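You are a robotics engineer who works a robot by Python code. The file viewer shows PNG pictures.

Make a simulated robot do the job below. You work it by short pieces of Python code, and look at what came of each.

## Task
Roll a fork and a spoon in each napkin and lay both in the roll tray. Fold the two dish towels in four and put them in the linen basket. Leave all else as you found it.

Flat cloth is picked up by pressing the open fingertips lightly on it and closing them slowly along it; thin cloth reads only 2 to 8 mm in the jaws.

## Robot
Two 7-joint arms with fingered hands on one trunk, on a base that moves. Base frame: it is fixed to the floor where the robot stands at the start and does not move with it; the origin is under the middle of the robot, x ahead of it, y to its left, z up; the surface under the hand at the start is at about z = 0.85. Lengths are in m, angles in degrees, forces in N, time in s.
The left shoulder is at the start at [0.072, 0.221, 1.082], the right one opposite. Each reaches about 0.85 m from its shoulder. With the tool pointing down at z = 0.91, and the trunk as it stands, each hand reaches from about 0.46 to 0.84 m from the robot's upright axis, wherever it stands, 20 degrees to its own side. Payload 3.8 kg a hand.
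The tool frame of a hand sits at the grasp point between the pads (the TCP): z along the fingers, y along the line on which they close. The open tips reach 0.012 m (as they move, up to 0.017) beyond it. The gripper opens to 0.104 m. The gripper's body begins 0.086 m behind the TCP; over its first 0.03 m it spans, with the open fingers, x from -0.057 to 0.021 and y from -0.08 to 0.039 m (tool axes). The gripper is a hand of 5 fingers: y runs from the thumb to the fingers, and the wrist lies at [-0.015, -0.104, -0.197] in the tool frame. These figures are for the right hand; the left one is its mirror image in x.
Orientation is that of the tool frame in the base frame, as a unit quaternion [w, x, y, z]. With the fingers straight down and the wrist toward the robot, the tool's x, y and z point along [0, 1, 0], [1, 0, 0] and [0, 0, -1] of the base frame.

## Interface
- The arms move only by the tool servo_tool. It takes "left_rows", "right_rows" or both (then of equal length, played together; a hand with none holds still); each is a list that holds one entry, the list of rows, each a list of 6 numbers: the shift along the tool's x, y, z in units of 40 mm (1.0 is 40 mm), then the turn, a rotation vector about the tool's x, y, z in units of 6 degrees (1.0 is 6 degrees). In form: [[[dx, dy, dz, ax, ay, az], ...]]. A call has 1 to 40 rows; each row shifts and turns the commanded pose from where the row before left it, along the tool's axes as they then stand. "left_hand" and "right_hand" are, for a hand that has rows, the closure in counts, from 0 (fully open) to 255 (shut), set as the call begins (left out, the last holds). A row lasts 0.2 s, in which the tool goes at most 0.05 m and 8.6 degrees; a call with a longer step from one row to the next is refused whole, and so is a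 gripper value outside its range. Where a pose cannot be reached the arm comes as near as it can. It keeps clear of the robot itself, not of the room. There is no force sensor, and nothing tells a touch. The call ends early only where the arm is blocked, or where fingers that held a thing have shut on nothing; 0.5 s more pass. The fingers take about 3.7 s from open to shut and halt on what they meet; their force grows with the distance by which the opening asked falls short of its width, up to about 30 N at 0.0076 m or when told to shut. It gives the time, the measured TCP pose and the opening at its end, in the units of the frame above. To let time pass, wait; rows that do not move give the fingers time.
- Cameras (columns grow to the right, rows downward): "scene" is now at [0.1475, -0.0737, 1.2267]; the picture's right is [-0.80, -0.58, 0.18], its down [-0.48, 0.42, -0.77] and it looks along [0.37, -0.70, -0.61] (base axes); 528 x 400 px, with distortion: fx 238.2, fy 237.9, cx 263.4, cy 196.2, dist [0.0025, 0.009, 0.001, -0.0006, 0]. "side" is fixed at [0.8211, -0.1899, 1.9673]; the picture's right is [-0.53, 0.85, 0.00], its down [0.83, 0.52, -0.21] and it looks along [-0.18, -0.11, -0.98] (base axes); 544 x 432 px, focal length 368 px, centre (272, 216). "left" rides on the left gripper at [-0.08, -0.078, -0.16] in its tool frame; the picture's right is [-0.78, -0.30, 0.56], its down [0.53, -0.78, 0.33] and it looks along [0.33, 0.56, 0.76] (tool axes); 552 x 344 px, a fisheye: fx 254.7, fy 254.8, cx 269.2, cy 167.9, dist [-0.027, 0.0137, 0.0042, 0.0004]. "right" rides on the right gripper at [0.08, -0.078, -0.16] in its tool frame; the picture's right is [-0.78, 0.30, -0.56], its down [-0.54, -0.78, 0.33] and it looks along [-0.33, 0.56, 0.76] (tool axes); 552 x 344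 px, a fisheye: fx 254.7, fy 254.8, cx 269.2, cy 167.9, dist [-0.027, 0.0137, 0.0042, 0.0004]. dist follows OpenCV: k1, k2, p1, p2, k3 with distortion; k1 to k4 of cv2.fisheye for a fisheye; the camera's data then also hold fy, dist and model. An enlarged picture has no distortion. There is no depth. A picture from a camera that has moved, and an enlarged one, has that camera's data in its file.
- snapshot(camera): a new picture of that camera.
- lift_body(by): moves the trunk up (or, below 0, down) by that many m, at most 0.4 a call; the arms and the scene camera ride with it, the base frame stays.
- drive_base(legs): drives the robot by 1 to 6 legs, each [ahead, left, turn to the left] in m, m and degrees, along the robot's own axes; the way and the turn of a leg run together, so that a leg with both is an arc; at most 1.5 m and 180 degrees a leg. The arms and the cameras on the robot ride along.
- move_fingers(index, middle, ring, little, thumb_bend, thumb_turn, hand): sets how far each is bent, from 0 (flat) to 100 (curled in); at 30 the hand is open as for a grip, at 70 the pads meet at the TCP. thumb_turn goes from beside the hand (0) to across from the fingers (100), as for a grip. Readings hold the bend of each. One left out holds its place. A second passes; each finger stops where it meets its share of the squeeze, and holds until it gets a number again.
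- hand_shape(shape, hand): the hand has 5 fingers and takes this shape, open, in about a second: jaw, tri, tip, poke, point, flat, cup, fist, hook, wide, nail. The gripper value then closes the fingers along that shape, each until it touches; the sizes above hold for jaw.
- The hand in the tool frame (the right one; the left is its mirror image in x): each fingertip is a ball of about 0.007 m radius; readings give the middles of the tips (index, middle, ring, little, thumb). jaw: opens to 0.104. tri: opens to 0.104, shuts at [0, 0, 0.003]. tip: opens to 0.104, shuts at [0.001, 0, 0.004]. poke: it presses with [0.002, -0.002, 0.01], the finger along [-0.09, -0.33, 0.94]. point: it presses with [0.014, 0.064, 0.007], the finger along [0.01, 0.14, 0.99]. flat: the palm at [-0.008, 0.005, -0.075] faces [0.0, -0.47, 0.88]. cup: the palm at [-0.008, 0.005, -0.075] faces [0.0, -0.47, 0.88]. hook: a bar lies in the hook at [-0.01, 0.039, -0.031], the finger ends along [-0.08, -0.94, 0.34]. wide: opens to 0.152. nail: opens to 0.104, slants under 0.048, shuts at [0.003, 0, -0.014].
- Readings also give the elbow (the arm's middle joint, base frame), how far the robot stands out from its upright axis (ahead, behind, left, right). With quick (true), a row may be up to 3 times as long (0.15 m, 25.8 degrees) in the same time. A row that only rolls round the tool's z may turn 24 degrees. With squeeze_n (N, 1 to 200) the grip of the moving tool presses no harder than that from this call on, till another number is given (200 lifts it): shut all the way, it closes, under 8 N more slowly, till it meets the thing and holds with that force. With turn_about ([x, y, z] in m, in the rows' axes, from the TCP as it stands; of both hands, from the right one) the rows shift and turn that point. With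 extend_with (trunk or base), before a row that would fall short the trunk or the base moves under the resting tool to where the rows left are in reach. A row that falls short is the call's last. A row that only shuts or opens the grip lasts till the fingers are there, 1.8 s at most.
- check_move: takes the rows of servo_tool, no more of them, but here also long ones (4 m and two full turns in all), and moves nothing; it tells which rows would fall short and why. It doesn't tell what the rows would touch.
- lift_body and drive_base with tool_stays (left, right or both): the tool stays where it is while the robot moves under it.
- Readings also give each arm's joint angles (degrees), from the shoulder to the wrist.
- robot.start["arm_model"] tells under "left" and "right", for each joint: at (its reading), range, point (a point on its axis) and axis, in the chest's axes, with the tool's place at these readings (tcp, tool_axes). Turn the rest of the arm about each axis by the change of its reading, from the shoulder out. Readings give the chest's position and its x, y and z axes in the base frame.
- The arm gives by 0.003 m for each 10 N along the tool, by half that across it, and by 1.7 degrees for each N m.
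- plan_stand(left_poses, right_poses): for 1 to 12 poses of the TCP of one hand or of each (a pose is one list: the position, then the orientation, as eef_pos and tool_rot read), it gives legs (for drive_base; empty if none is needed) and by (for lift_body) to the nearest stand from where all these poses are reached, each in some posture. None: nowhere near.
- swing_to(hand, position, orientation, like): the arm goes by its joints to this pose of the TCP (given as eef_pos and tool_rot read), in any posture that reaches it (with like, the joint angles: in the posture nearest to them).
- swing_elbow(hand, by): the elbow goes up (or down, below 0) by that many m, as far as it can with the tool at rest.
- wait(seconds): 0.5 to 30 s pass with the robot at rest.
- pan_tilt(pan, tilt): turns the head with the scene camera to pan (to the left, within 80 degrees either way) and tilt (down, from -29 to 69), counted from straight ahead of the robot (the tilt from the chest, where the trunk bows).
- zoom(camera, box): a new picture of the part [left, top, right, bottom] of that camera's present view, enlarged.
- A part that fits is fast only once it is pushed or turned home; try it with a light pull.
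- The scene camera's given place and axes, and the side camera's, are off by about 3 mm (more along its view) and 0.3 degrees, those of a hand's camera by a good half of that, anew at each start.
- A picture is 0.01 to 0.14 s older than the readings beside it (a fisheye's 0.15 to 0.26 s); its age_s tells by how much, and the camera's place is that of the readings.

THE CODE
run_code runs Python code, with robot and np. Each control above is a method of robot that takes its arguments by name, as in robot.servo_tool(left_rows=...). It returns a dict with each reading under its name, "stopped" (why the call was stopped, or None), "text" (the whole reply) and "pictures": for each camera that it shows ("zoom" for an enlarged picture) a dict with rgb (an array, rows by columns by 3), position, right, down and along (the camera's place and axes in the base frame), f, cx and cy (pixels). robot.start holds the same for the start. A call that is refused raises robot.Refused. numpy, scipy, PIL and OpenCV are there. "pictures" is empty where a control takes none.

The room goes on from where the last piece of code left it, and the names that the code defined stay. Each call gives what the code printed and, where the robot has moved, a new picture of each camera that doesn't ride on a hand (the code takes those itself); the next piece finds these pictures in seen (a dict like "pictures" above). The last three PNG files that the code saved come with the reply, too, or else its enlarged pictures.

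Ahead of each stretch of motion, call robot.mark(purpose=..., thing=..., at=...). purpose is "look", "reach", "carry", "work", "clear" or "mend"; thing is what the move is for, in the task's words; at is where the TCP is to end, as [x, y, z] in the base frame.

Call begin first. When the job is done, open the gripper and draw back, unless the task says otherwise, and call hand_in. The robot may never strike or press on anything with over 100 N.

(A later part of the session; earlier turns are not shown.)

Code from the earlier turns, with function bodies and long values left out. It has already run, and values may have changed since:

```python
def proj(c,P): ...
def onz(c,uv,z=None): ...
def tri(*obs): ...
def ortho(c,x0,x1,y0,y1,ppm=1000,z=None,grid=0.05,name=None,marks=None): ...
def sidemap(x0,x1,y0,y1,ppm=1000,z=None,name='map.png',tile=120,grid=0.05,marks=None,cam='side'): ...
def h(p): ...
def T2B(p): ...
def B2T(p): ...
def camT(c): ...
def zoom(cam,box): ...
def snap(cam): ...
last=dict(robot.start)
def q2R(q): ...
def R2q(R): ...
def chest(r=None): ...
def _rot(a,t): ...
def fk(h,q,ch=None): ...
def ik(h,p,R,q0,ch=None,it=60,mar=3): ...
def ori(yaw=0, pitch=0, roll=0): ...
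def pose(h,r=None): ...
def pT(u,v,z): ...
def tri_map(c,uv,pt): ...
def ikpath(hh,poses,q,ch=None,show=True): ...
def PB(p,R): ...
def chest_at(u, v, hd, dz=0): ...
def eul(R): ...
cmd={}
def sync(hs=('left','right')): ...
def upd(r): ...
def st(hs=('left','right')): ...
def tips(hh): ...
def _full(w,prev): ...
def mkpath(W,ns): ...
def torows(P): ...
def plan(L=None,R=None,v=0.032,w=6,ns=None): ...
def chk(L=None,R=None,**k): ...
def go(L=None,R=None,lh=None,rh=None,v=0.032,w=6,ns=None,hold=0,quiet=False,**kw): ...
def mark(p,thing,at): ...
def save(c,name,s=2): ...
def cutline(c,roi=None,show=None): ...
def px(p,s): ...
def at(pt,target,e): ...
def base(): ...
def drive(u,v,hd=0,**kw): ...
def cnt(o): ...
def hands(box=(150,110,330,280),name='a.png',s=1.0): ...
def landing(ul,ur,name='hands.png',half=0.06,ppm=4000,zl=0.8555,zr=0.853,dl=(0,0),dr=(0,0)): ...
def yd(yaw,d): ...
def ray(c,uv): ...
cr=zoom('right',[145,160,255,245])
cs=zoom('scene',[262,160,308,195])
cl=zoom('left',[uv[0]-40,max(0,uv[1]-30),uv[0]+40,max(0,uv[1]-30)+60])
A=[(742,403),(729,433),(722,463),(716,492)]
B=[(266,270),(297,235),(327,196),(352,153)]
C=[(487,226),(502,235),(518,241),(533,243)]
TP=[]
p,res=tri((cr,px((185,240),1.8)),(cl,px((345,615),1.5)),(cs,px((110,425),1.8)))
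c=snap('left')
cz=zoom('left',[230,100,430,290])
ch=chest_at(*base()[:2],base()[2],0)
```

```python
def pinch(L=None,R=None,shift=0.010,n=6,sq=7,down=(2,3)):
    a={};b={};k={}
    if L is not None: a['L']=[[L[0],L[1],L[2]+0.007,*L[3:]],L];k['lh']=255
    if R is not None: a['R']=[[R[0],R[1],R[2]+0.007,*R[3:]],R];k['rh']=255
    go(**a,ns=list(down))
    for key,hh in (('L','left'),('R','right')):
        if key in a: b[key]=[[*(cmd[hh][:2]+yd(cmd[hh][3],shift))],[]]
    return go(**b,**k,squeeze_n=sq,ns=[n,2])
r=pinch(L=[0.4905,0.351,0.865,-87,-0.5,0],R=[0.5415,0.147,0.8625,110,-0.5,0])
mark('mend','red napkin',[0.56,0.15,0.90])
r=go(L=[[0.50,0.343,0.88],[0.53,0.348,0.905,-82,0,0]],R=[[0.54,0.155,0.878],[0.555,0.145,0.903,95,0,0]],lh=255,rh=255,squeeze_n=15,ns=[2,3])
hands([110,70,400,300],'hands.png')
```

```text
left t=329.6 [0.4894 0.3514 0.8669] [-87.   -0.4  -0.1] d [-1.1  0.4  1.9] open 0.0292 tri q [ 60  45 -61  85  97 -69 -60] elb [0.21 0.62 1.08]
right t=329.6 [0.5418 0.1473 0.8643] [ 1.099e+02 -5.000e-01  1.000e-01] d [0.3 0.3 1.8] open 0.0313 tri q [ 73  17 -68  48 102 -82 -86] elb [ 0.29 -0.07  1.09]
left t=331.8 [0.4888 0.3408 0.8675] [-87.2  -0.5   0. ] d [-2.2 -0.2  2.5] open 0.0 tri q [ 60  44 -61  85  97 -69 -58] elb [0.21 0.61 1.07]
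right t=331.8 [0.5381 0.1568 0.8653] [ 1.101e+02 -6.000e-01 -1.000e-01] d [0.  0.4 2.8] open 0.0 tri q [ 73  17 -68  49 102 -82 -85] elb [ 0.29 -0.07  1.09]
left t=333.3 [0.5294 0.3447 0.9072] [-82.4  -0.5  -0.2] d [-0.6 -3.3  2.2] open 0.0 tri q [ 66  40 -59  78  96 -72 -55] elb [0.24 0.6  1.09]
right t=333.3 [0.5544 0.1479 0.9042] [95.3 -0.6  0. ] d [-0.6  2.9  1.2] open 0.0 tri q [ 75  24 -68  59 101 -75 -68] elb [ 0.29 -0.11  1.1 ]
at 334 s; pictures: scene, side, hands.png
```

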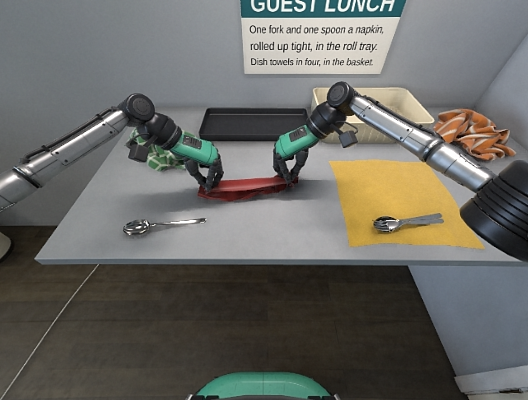

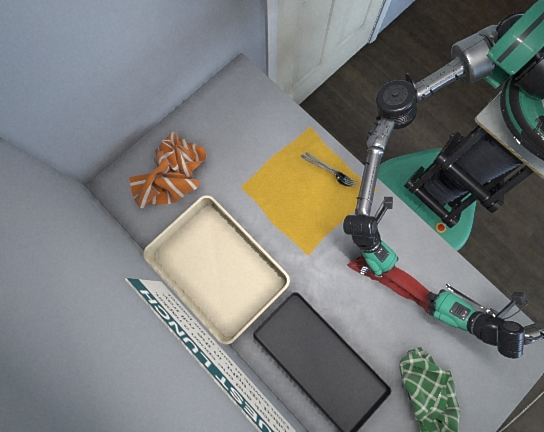

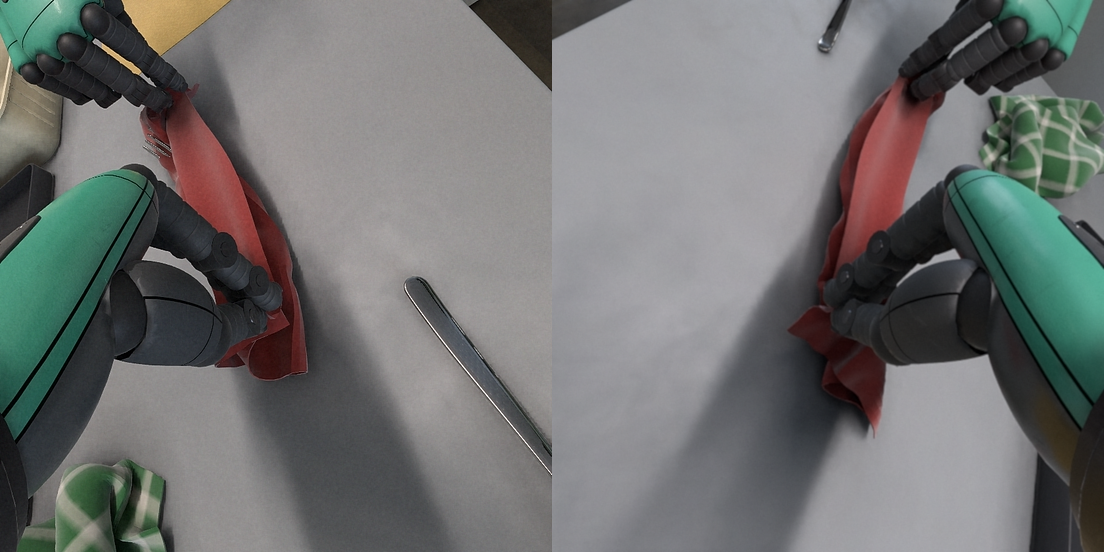

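```python
def two(u,v,z,sep,yaw=80,pitch=0,roll=0): return [u,v+sep/2,z,-yaw,pitch,roll],[u,v-sep/2,z,yaw,pitch,-roll]
def go2(ws,**k):
    P=[two(*w) for w in ws];return go(L=[p[0] for p in P],R=[p[1] for p in P],**k)
mark('mend','red napkin',[0.73,0.115,1.02])
r=go2([(0.60,0.24,0.915,0.192,80,0)],squeeze_n=15)
r=drive(0.055,0.185,0)
r=go2([(0.725,0.215,0.95,0.192,78,-8),(0.74,0.215,1.03,0.192,75,-20)],v=0.025,squeeze_n=15)
c=zoom('scene',[150,50,370,225]); save(c,'scene.png',1.7)
hands([60,40,440,320],'hands.png')
```

```text
left t=335.0 [0.5985 0.3354 0.9159] [-80.2  -0.3  -0.7] d [-1.5 -0.6  0.9] open 0.0 tri q [ 75  26 -61  52  96 -75 -63] elb [0.28 0.53 1.11]
right t=335.0 [0.6002 0.1439 0.9158] [80.  0.  0.] d [ 0.2 -0.1  0.8] open 0.0 tri q [ 78  20 -68  52  98 -70 -57] elb [ 0.29 -0.09  1.12]
base [0.058 0.186 0.   ]
left t=336.9 [0.6724 0.3136 0.9148] [-80.2  -0.1  -0.5] d [0. 0. 0.] open 0.0 tri q [ 74  26 -61  52  96 -75 -63] elb [0.35 0.51 1.11]
right t=336.9 [0.673  0.1218 0.9147] [79.9  0.   0.1] d [0. 0. 0.] open 0.0 tri q [ 77  20 -68  52  98 -70 -57] elb [ 0.37 -0.11  1.12]
left t=338.9 [0.7387 0.3115 1.0316] [-75.2 -20.    0.2] d [-1.3  0.5  1.6] open 0.0 tri q [ 88  13 -49  17 106 -80 -79] elb [0.38 0.45 1.18]
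right t=338.9 [0.7384 0.1186 1.0309] [ 75.2 -19.8  -0. ] d [-1.6 -0.4  0.9] open 0.0 tri q [ 86  12 -53  25 107 -74 -71] elb [ 0.38 -0.07  1.16]
at 340 s; pictures: scene, side, scene.png, hands.png
```

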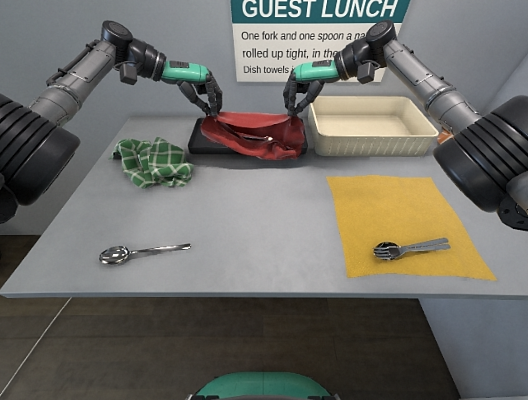

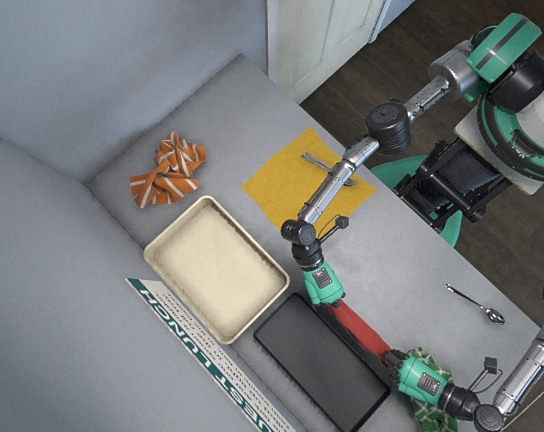

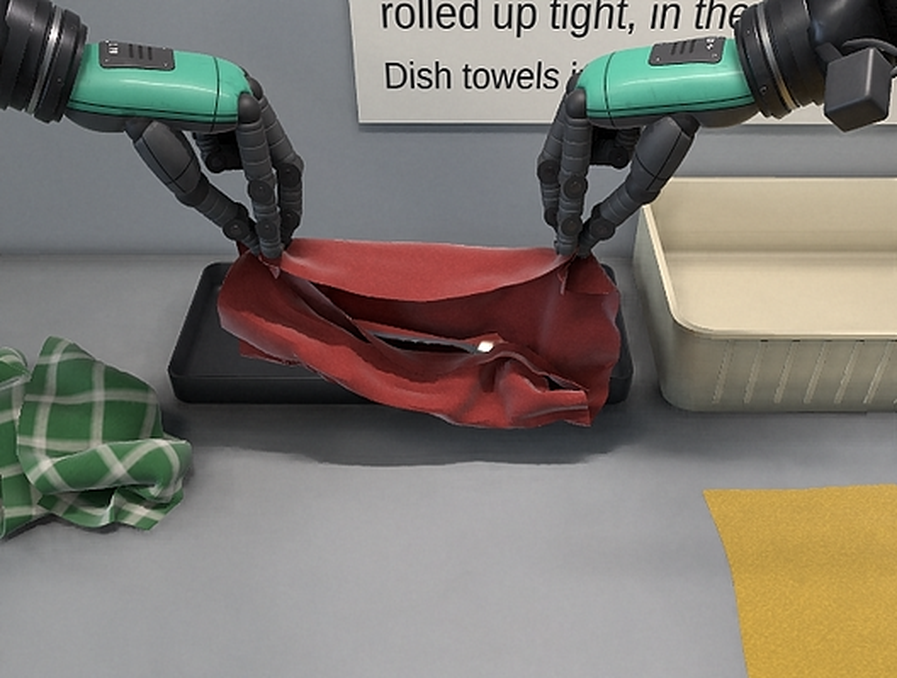

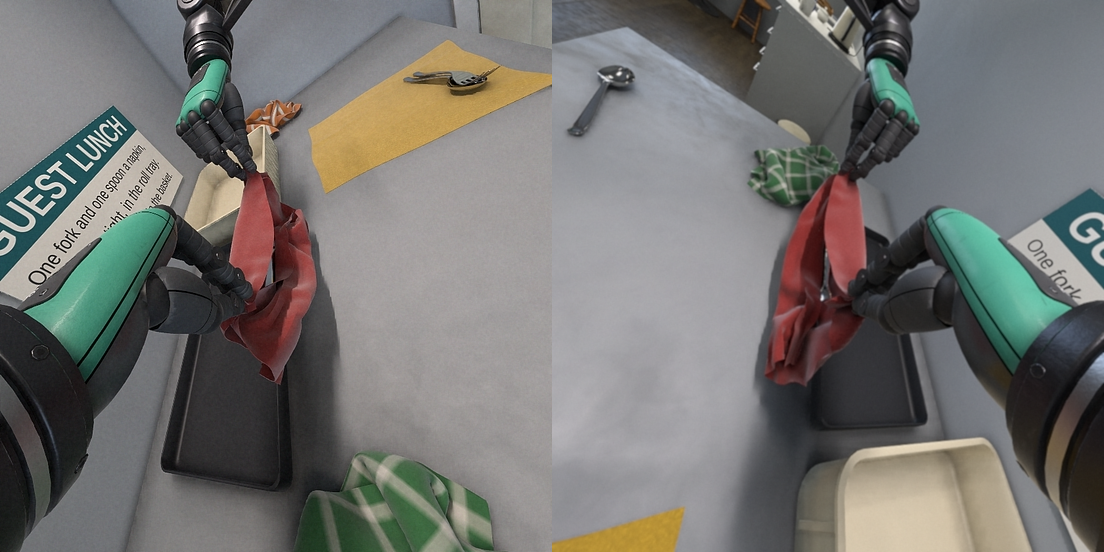

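```python
c=zoom('scene',[195,95,315,170]); save(c,'scene.png',2)
c=zoom('left',[200,140,330,300]); save(c,'l.png',1.6)
c=zoom('right',[190,130,320,300]); save(c,'r.png',1.6)
```

```text
at 344 s; pictures: scene.png, l.png, r.png
```

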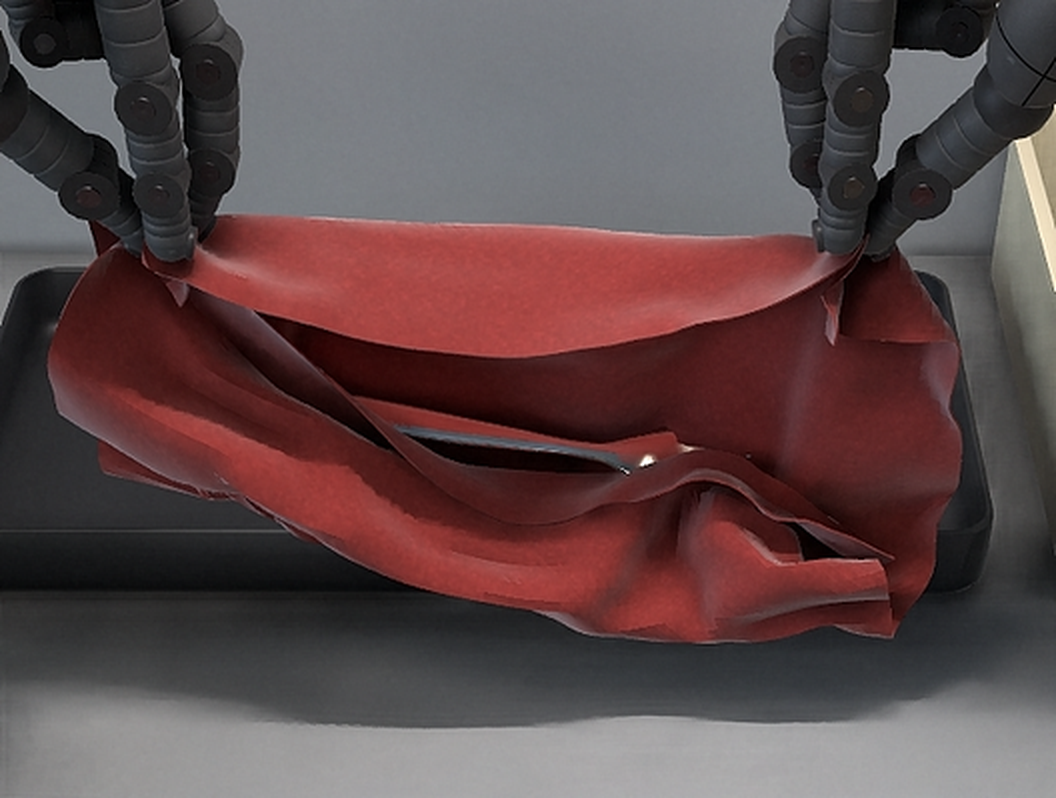

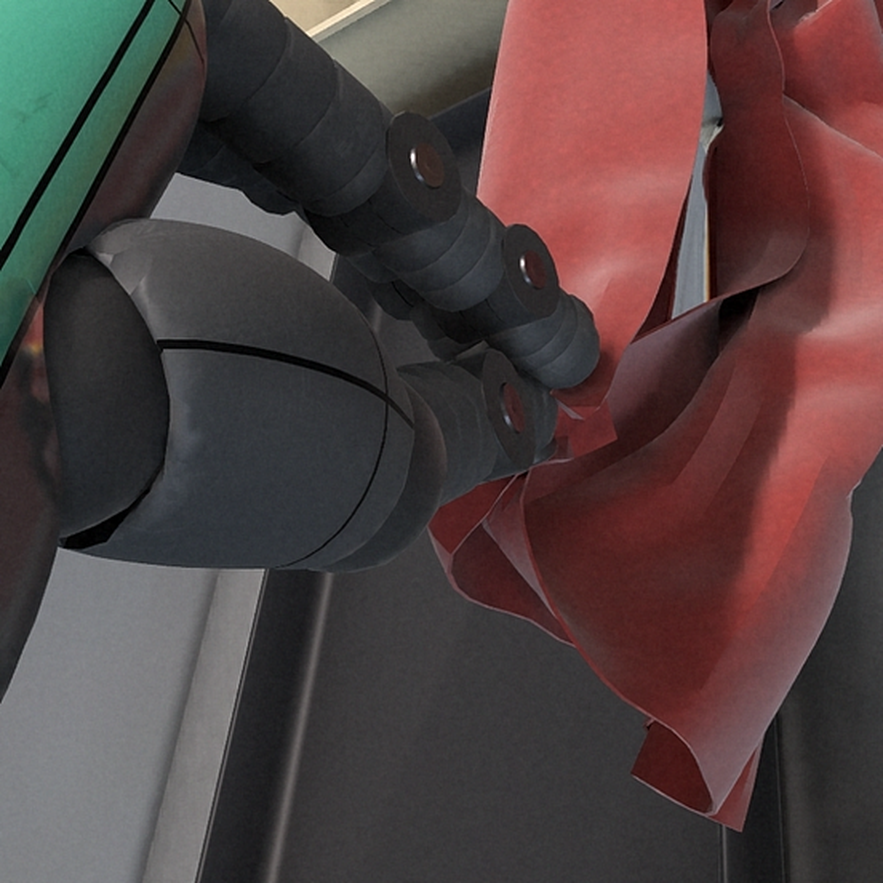

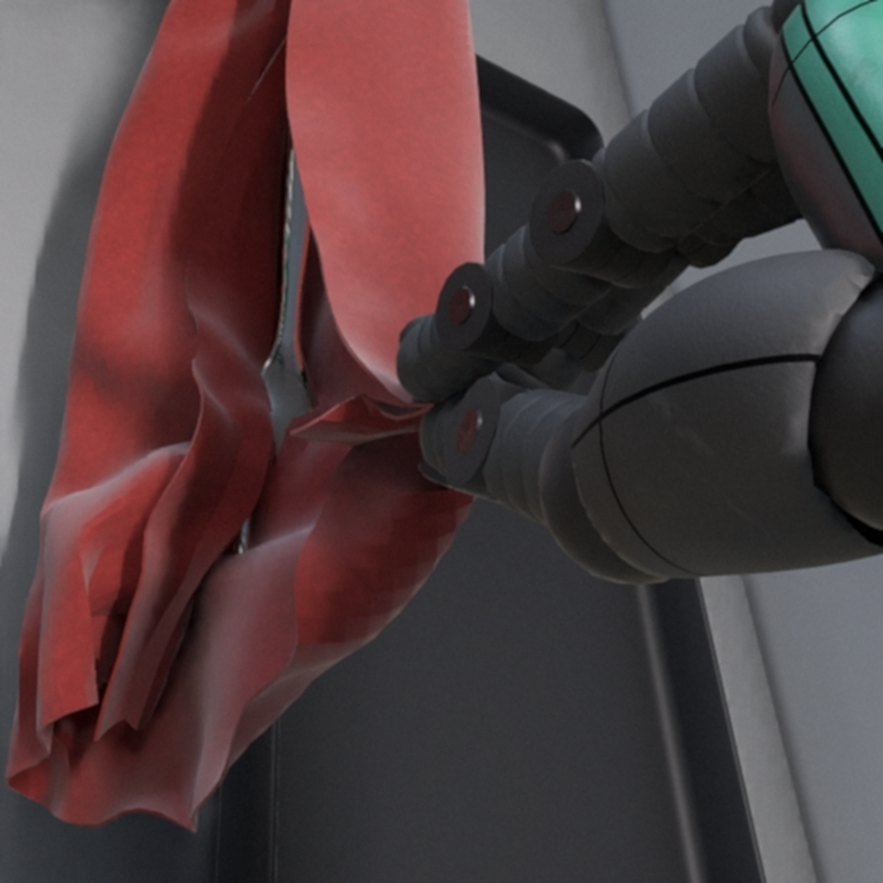

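```python
mark('mend','fork',[0.72,0.13,1.08])
r=go(L=[[0.725,0.30,0.90,-75,-5,0]],R=[[0.725,0.125,0.975,75,-15,0]],v=0.025,squeeze_n=15,quiet=True)
r=go(L=[[],[0.70,0.345,0.935,-70,-5,0],[0.62,0.37,0.96,-55,0,0]],R=[[],[0.725,0.13,1.0,72,-18,0],[0.72,0.16,1.09,62,-32,0]],lh=cnt(0.035),ns=[4,3,5],squeeze_n=15)
c=zoom('scene',[160,50,360,225]); save(c,'scene.png',1.7)
hands([60,40,440,320],'hands.png')
```

```text
left t=350.5 [0.619  0.3698 0.9607] [-54.9   0.1   0.1] d [-1.  -0.2  0.7] open 0.0336 tri q [ 68  50 -58  89  87 -66 -24] elb [0.28 0.61 1.11]
right t=350.5 [0.7182 0.1595 1.0908] [ 62.1 -32.1   0.1] d [-1.8 -0.5  0.8] open 0.0 tri q [ 76  28 -53  68 104 -50 -42] elb [ 0.35 -0.15  1.12]
at 351 s; pictures: scene, side, scene.png, hands.png
```

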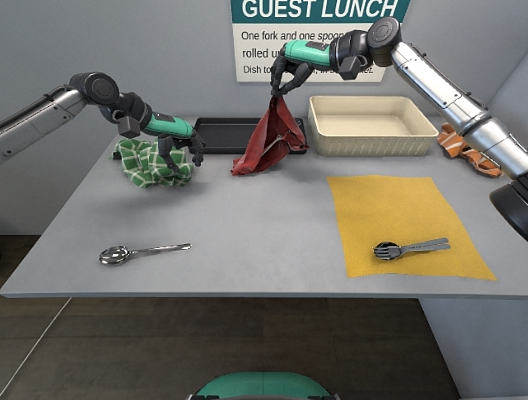

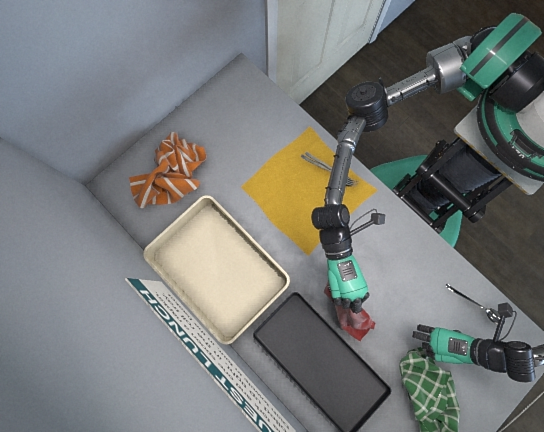

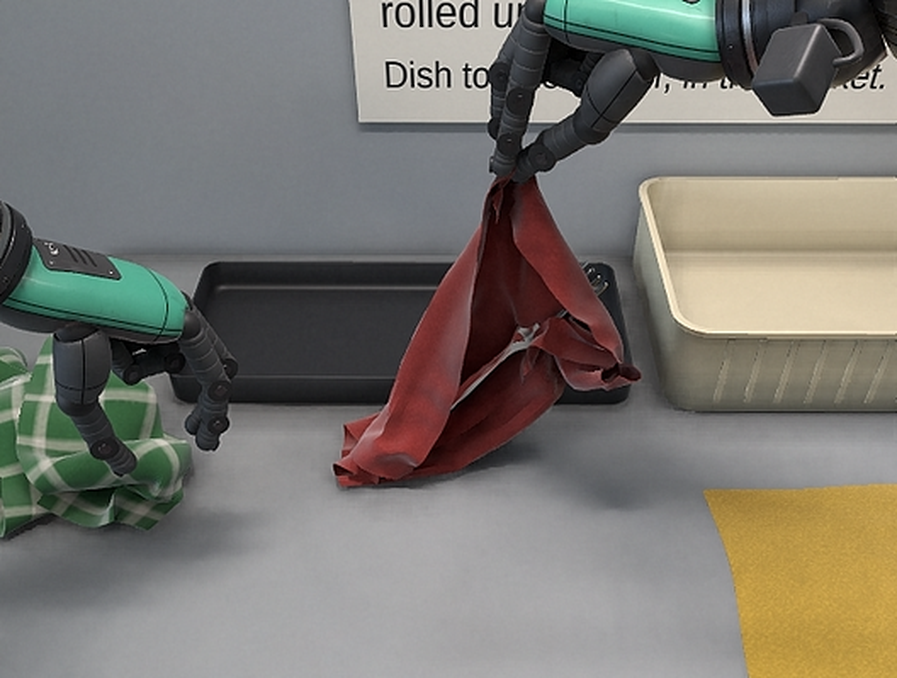

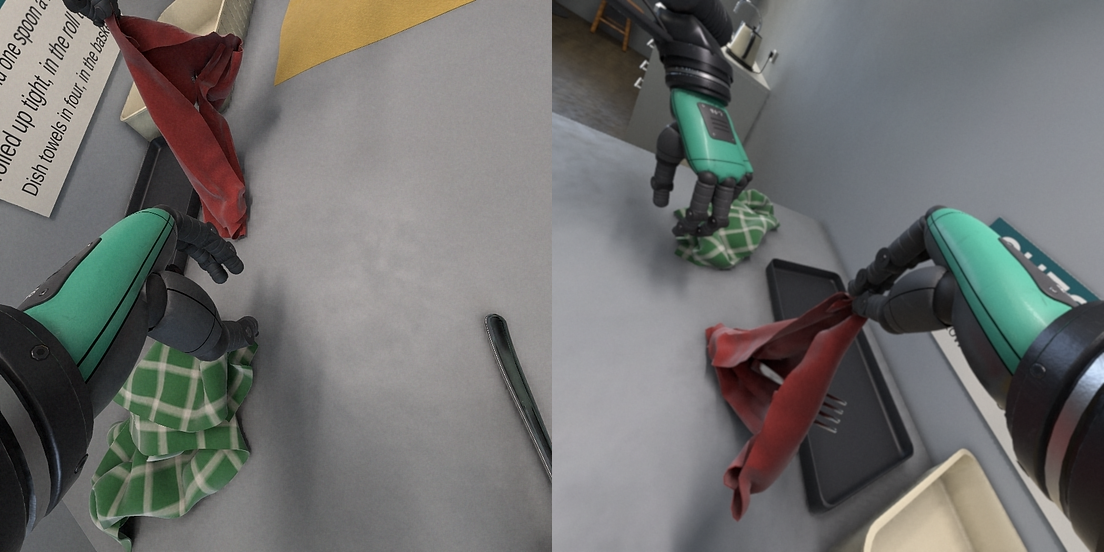

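```python
mark('mend','fork',[0.69,0.20,1.19])
r=go(R=[[0.69,0.20,1.19,55,-42,0]],v=0.025,squeeze_n=15)
c=zoom('scene',[170,30,340,215]); save(c,'scene.png',1.9)
hands([60,0,440,280],'hands.png')
```

```text
right t=352.6 [0.6883 0.1995 1.191 ] [ 55.  -42.1  -0.1] d [-1.7 -0.5  1. ] open 0.0 tri q [ 81  33 -56  85  91 -36 -15] elb [ 0.35 -0.18  1.14]
at 354 s; pictures: scene, side, scene.png, hands.png
```

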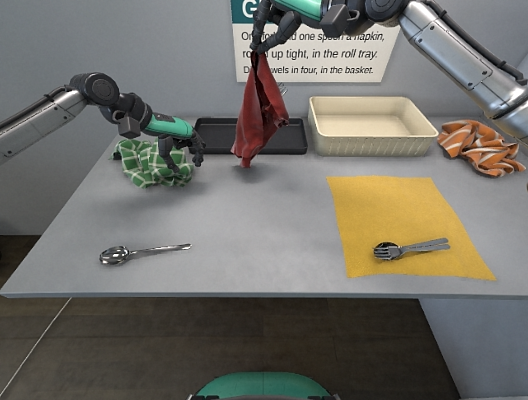

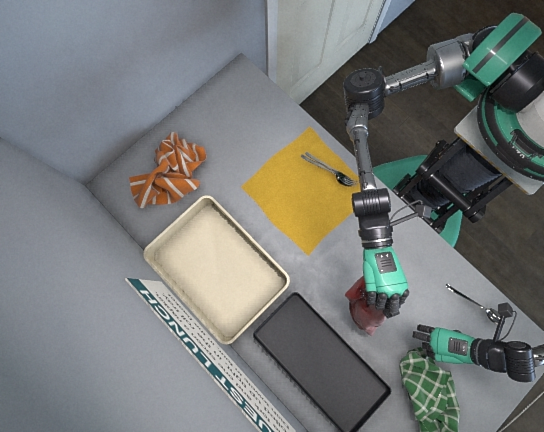

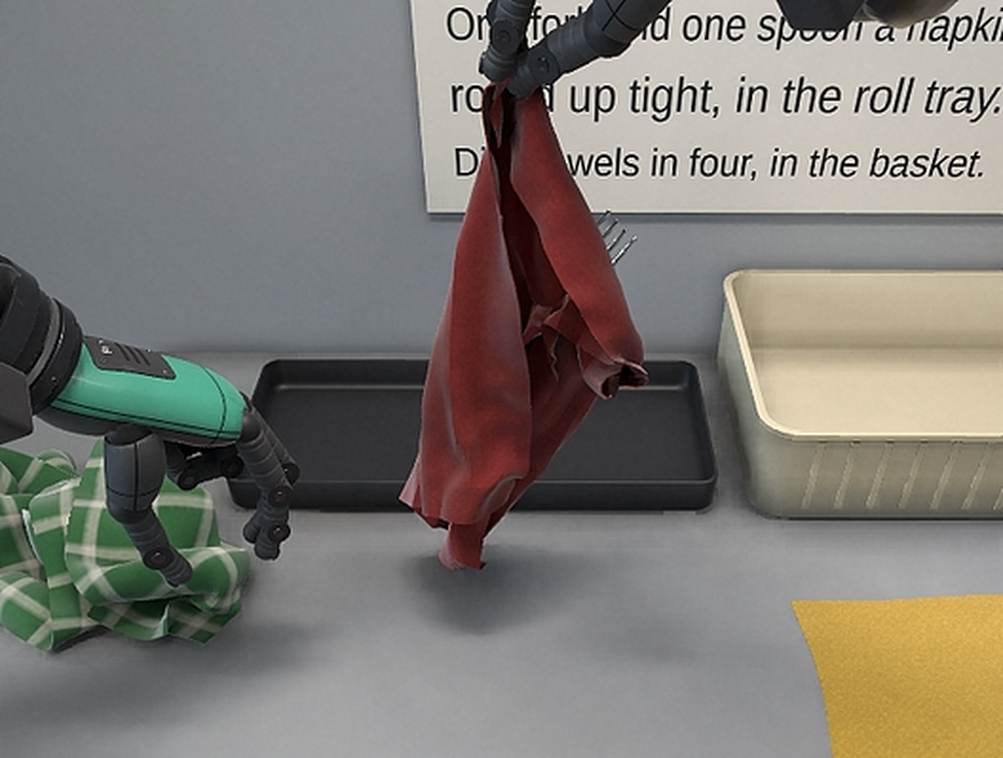

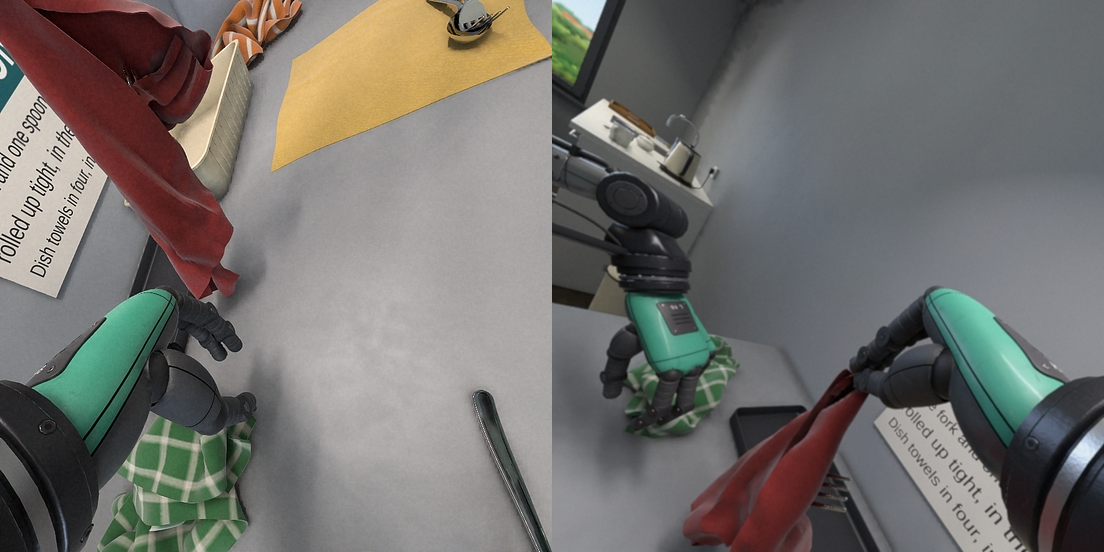

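```python
cs=zoom('scene',[258,70,304,105]); save(cs,'scene.png',1.6)
cr=zoom('right',[215,215,305,300]); save(cr,'r.png',1.6)
cd=snap('side');uv=proj(cd,[[0.72,0.17,1.07]])[0];cd=zoom('side',[uv[0]-35,uv[1]-28,uv[0]+35,uv[1]+28]);save(cd,'b.png',1.5)
```

```text
at 357 s; pictures: scene.png, r.png, b.png
```

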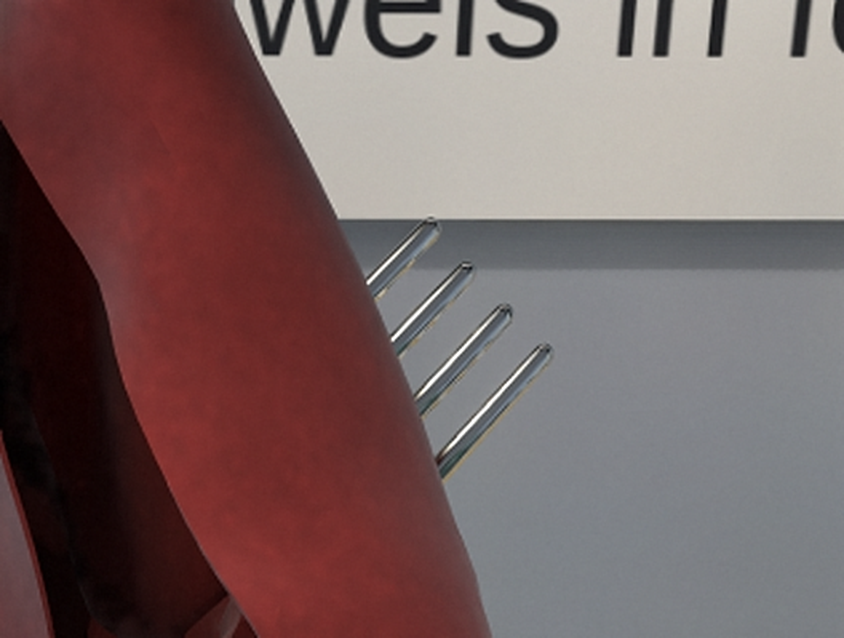

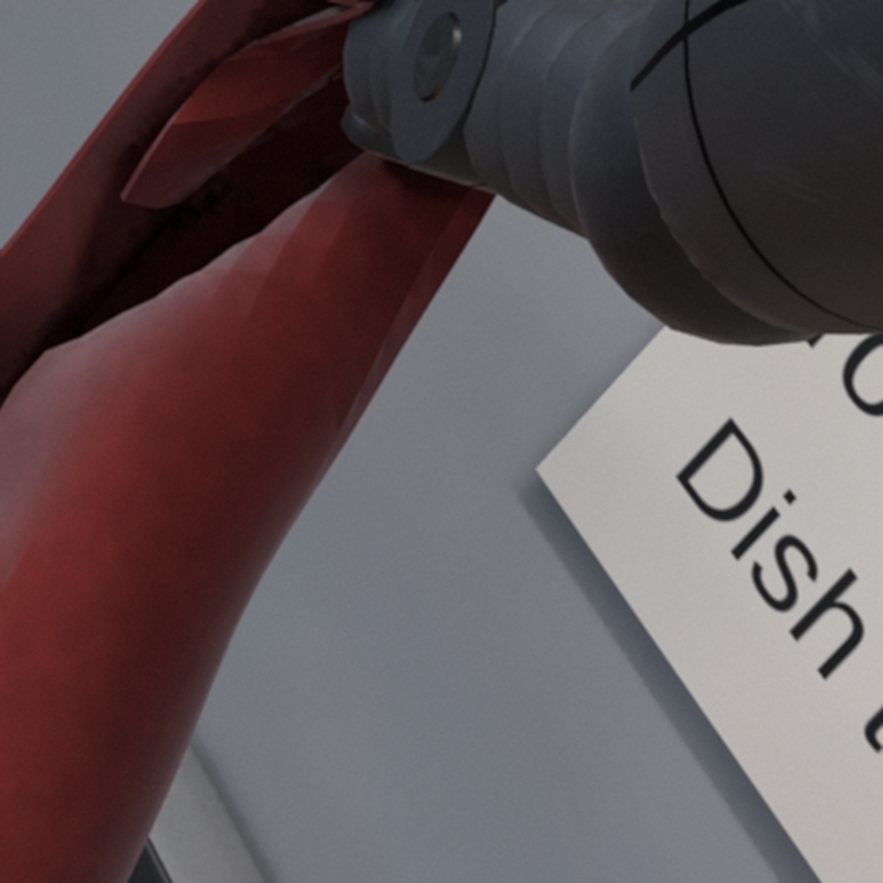

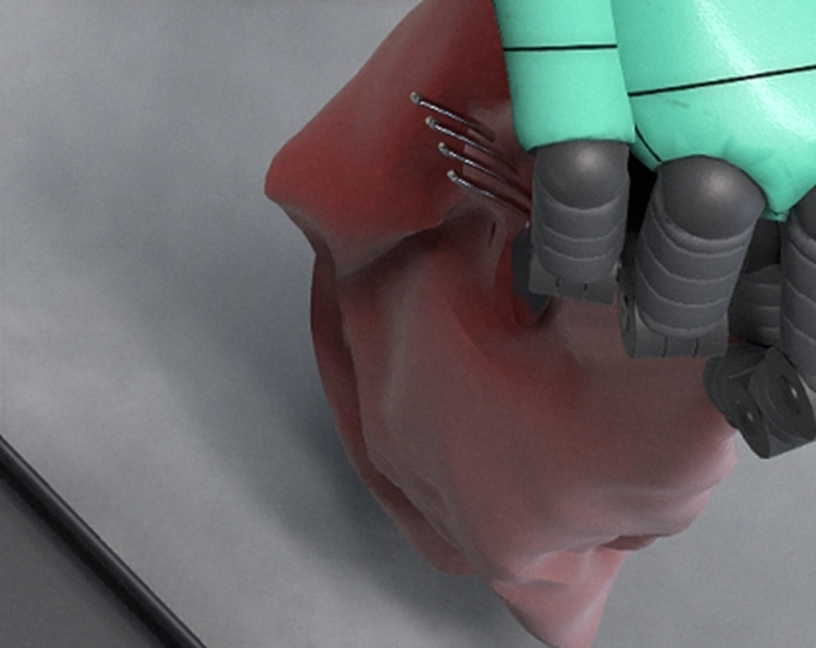

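```python
S=[(432,222),(467,266),(505,309),(545,349)];D=[(452,176),(443,149),(431,122),(415,97)]
TP=[]
for a,b in zip(S,D):
    p,res=tri((cs,px(a,1.6)),(cd,px(b,1.5)));print(p.round(4),res);TP.append(p)
TP=np.array(TP)
# direction of a tine from two image lines
def plane(c,a,b,s): n=np.cross(ray(c,px(a,s)),ray(c,px(b,s)));return n/np.linalg.norm(n)
t=np.cross(plane(cs,(545,349),(443,472),1.6),plane(cd,(415,97),(490,135),1.5));t/=np.linalg.norm(t);t*=np.sign(t[2])
w=TP[3]-TP[0];w/=np.linalg.norm(w);n=np.cross(t,w);print('t',t.round(2),'w',w.round(2),'n',n.round(2),t@w)
cr=zoom('right',[230,275,320,344]); save(cr,'r.png',1.6)
```

```text
[0.6992 0.146  1.1166] [0.0001 0.0001]
[0.696  0.1418 1.1129] [0.0001 0.0001]
[0.6932 0.1373 1.1091] [0. 0.]
[0.6913 0.1324 1.1053] [0.0001 0.0001]
t [ 0.31 -0.66  0.69] w [-0.41 -0.7  -0.58] n [ 0.87 -0.1  -0.48] -0.06765301365531505
at 357 s; pictures: r.png
```

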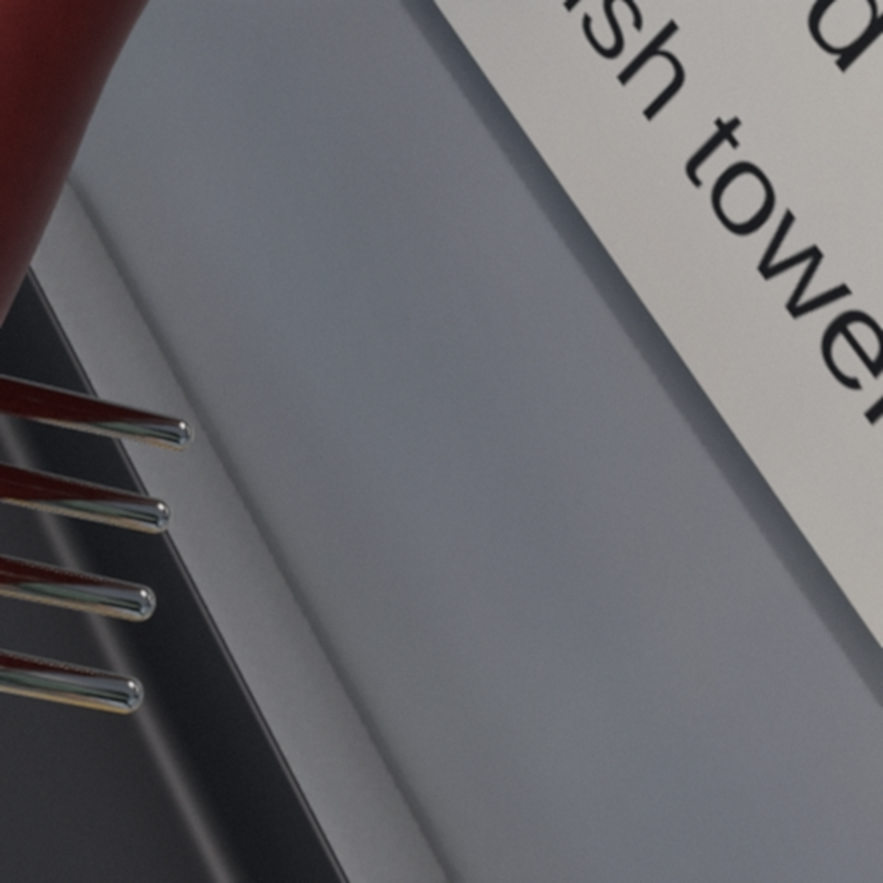

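```python
st()
WL=[[0.61,0.36,1.06,-25,0,-35],[0.60,0.285,1.142,0,0,-75]];WR=[[0.645,0.20,1.19],[0.60,0.20,1.19]]
chk(L=WL,R=WR,w=7)
ch=chest_at(*base()[:2],base()[2],0)
ikpath('right',[([0.60,0.2,1.19],ori(55,-42,0)),([0.62,0.10,1.15],ori(0,20,50)),([0.60,0.147,1.10],ori(0,20,50)),([0.60,-0.03,1.05],ori(0,0,70))],np.array(last['right_joint angles']),ch)
print(ori(0,20,50).round(2))
```

```text
left t=352.6 [0.6191 0.37   0.9603] [-54.9   0.1   0.1] d [-0.9  0.   0.3] open 0.0336 tri q [ 68  50 -58  89  87 -66 -25] elb [0.28 0.61 1.11]
right t=352.6 [0.6883 0.1995 1.191 ] [ 55.  -42.1  -0.1] d [-1.7 -0.5  1. ] open 0.0 tri q [ 81  33 -56  85  91 -36 -15] elb [ 0.35 -0.18  1.14]
rows 14
every row is in reach
left fingertips at the last pose, as now bent (base frame): [[0.671, 0.127, 1.149], [0.672, 0.132, 1.133], [0.655, 0.199, 1.133], [0.656, 0.208, 1.124], [0.622, 0.142, 1.141]]
right fingertips at the last pose, as now bent (base frame): [[0.624, 0.065, 1.187], [0.638, 0.053, 1.188], [0.609, 0.005, 1.236], [0.614, -0.006, 1.239], [0.626, 0.054, 1.182]]
[0.6  0.2  1.19] err 0.0000 worst 0.0000 [ 78.  45. -58. 109.  77. -34.   7.] elbow [ 0.31 -0.23  1.14]
[0.62 0.1  1.15] err 0.0000 worst 0.0000 [ 83.  46. -57.  90.  95. -70.  66.] elbow [ 0.31 -0.23  1.16]
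[0.6   0.147 1.1  ] err 0.0002 worst 0.0002 [ 79.  45. -60.  98.  88. -63.  73.] elbow [ 0.31 -0.23  1.14]
[ 0.6  -0.03  1.05] err 0.0001 worst 0.0001 [ 39.  70. -37.  98. 134. -35.  13.] elbow [ 0.18 -0.31  1.11]
[[ 0.26  0.94 -0.22]
 [ 0.64  0.    0.77]
 [ 0.72 -0.34 -0.6 ]]
at 357 s; pictures: scene, side
```

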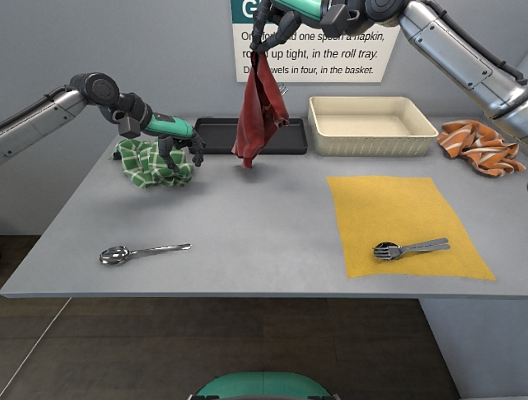

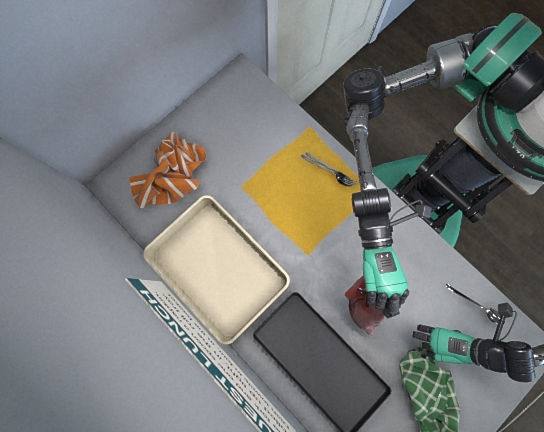

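```python
mark('mend','red napkin',[0.60,0.2,1.148])
r=go(L=WL,R=WR,w=7,lh=cnt(0.06),squeeze_n=15)
cs=zoom('scene',[205,30,330,125]); save(cs,'scene.png',1.8)
cl=snap('left'); save(cl,'l.png',2)
```

```text
left t=359.8 [0.5983 0.2852 1.1422] [  0.   -0.  -74.9] d [-1.7  0.2  0.2] open 0.0615 tri q [ 55  62 -44 109 105 -29  52] elb [0.22 0.65 1.11]
right t=359.8 [0.5986 0.1996 1.1902] [ 55.1 -42.   -0.1] d [-1.4 -0.4  0.2] open 0.0 tri q [ 78  45 -58 109  77 -34   7] elb [ 0.31 -0.23  1.14]
at 361 s; pictures: scene, side, scene.png, l.png
```

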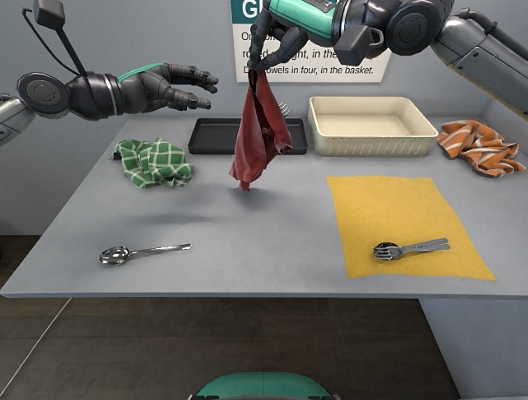

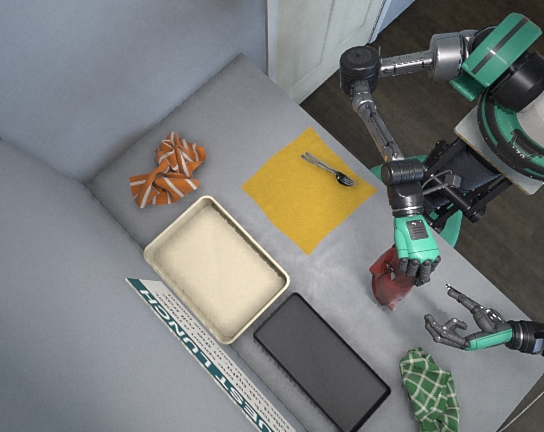

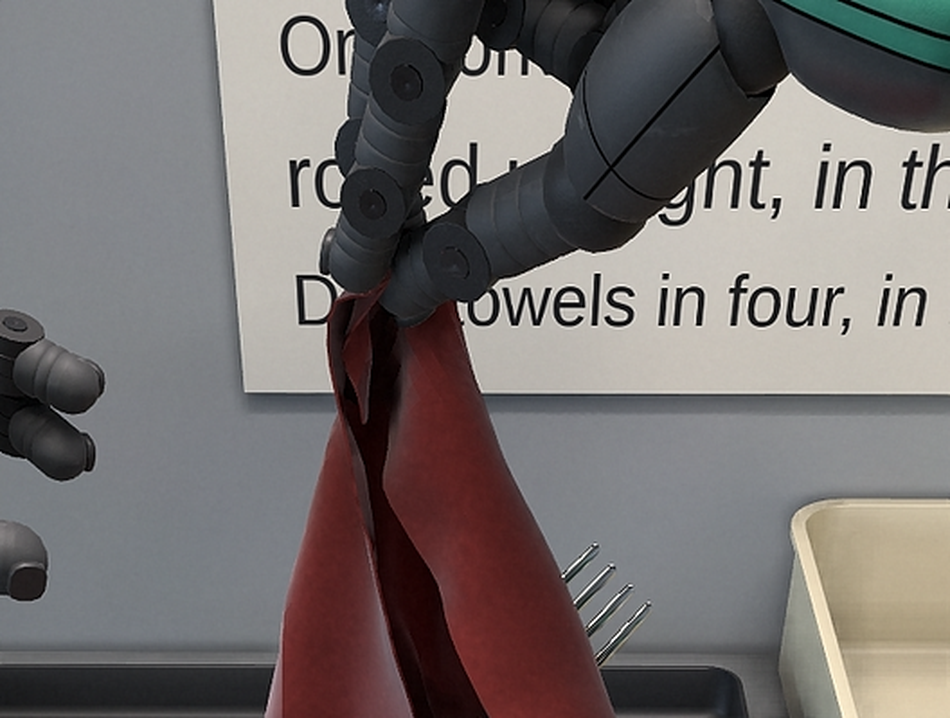

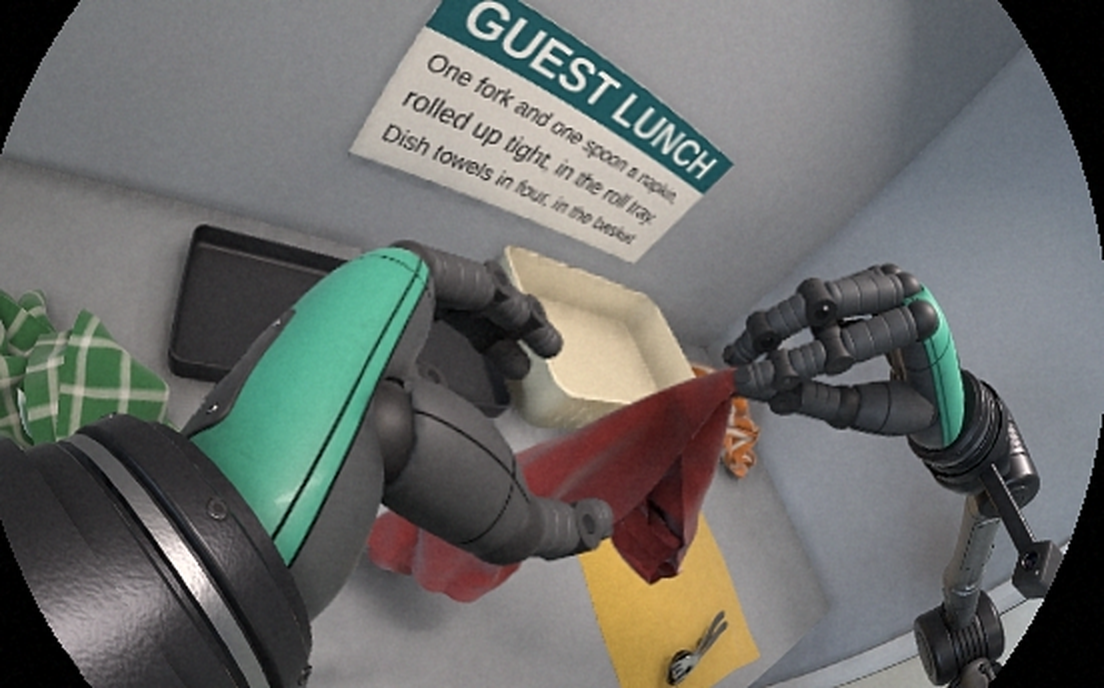

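```python
print((proj(cl,[[0.565,0.2,1.15],[0.592,0.2,1.15],[0.62,0.2,1.15]])*2).round(0))
r=go(L=[[0.592,0.235,1.15],[0.592,0.196,1.152]],ns=[2,3])
r=go(L=[[]],lh=255,squeeze_n=15,ns=[2],hold=9)
cs=zoom('scene',[205,30,330,125]); save(cs,'scene.png',1.8)
cl=zoom('left',[190,110,400,300]); save(cl,'l.png',1.5)
```

```text
[[711. 488.]
 [689. 440.]
 [666. 394.]]
left t=363.7 [0.5904 0.1964 1.1525] [ -0.2  -0.1 -74.8] d [-1.6  0.4  0.5] open 0.0615 tri q [ 64  53 -54 113  77 -28  80] elb [0.27 0.62 1.11]
left t=368.7 [0.5908 0.1964 1.1525] [ -0.1   0.1 -74.9] d [-1.2  0.4  0.5] open 0.0 tri q [ 64  53 -54 112  77 -28  80] elb [0.27 0.62 1.11]
at 370 s; pictures: scene, side, scene.png, l.png
```

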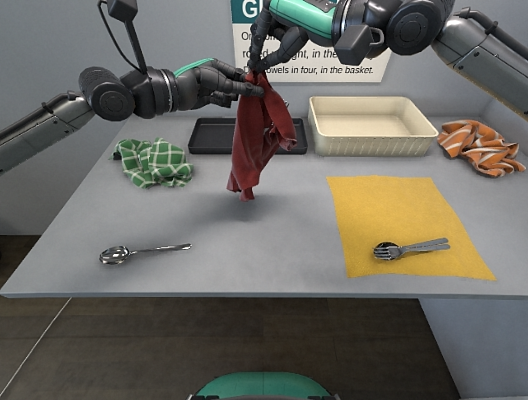

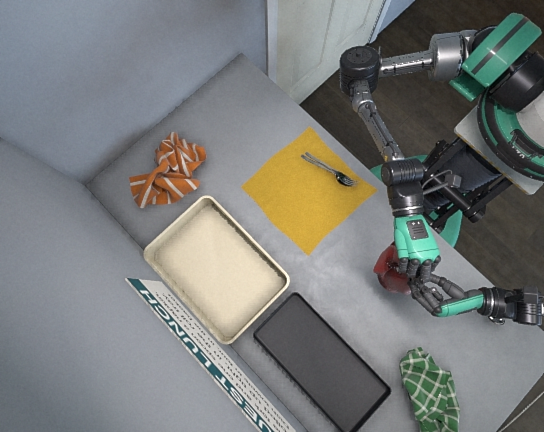

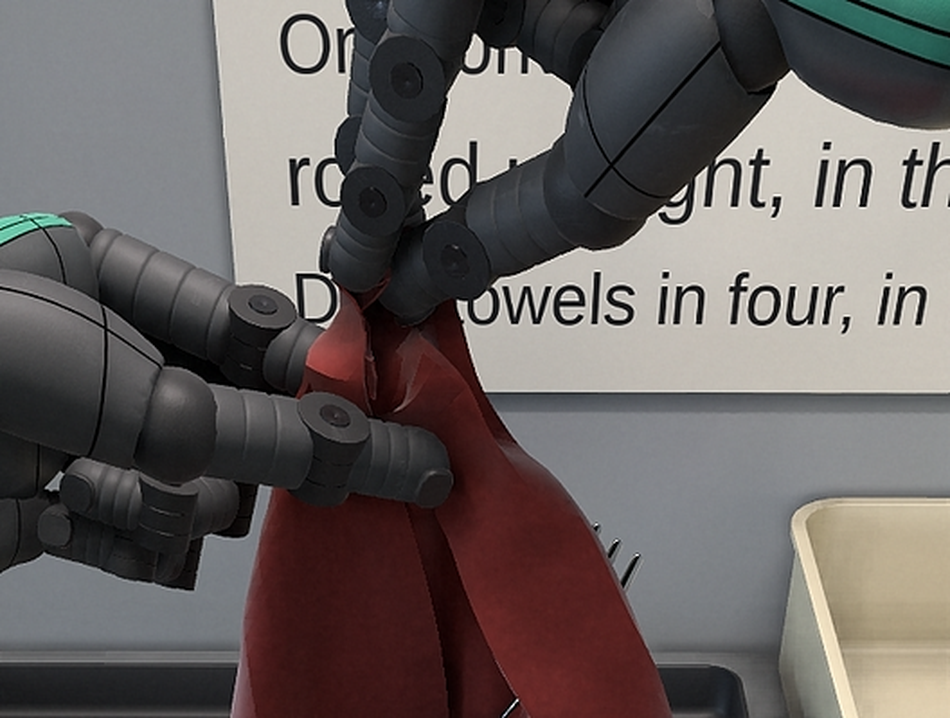

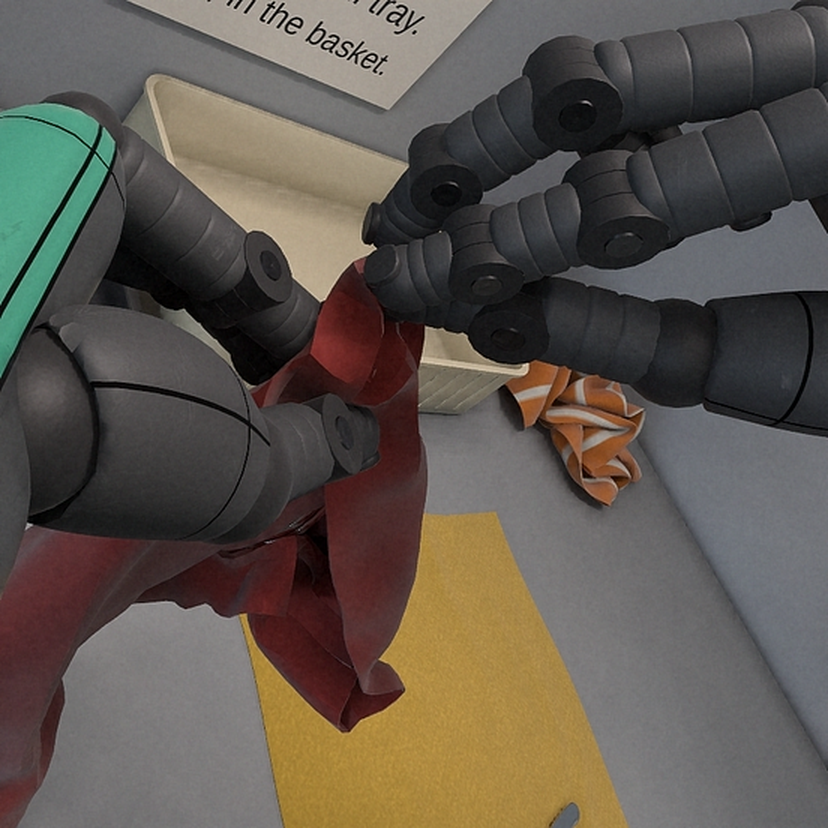

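```python
mark('mend','fork',[0.61,0.145,1.105])
r=go(R=[[0.60,0.198,1.192],[0.595,0.15,1.205,45,-28,8],[0.615,0.075,1.165,5,10,48]],rh=cnt(0.035),ns=[4,3,8],squeeze_n=15)
cs=zoom('scene',[235,70,325,140]); save(cs,'scene.png',1.7)
cr=zoom('right',[130,80,330,280]); save(cr,'r.png',1.6)
cd=snap('side');uv=proj(cd,[[0.60,0.16,1.09]])[0];cd=zoom('side',[uv[0]-35,uv[1]-28,uv[0]+35,uv[1]+28]);save(cd,'b.png',1.5)
```

```text
right t=374.5 [0.6137 0.0748 1.1654] [ 5.   9.9 47.9] d [-1.3 -0.2  0.4] open 0.0359 tri q [ 86  53 -59  94  99 -64  54] elb [ 0.29 -0.25  1.17]
at 376 s; pictures: scene, side, scene.png, r.png, b.png
```

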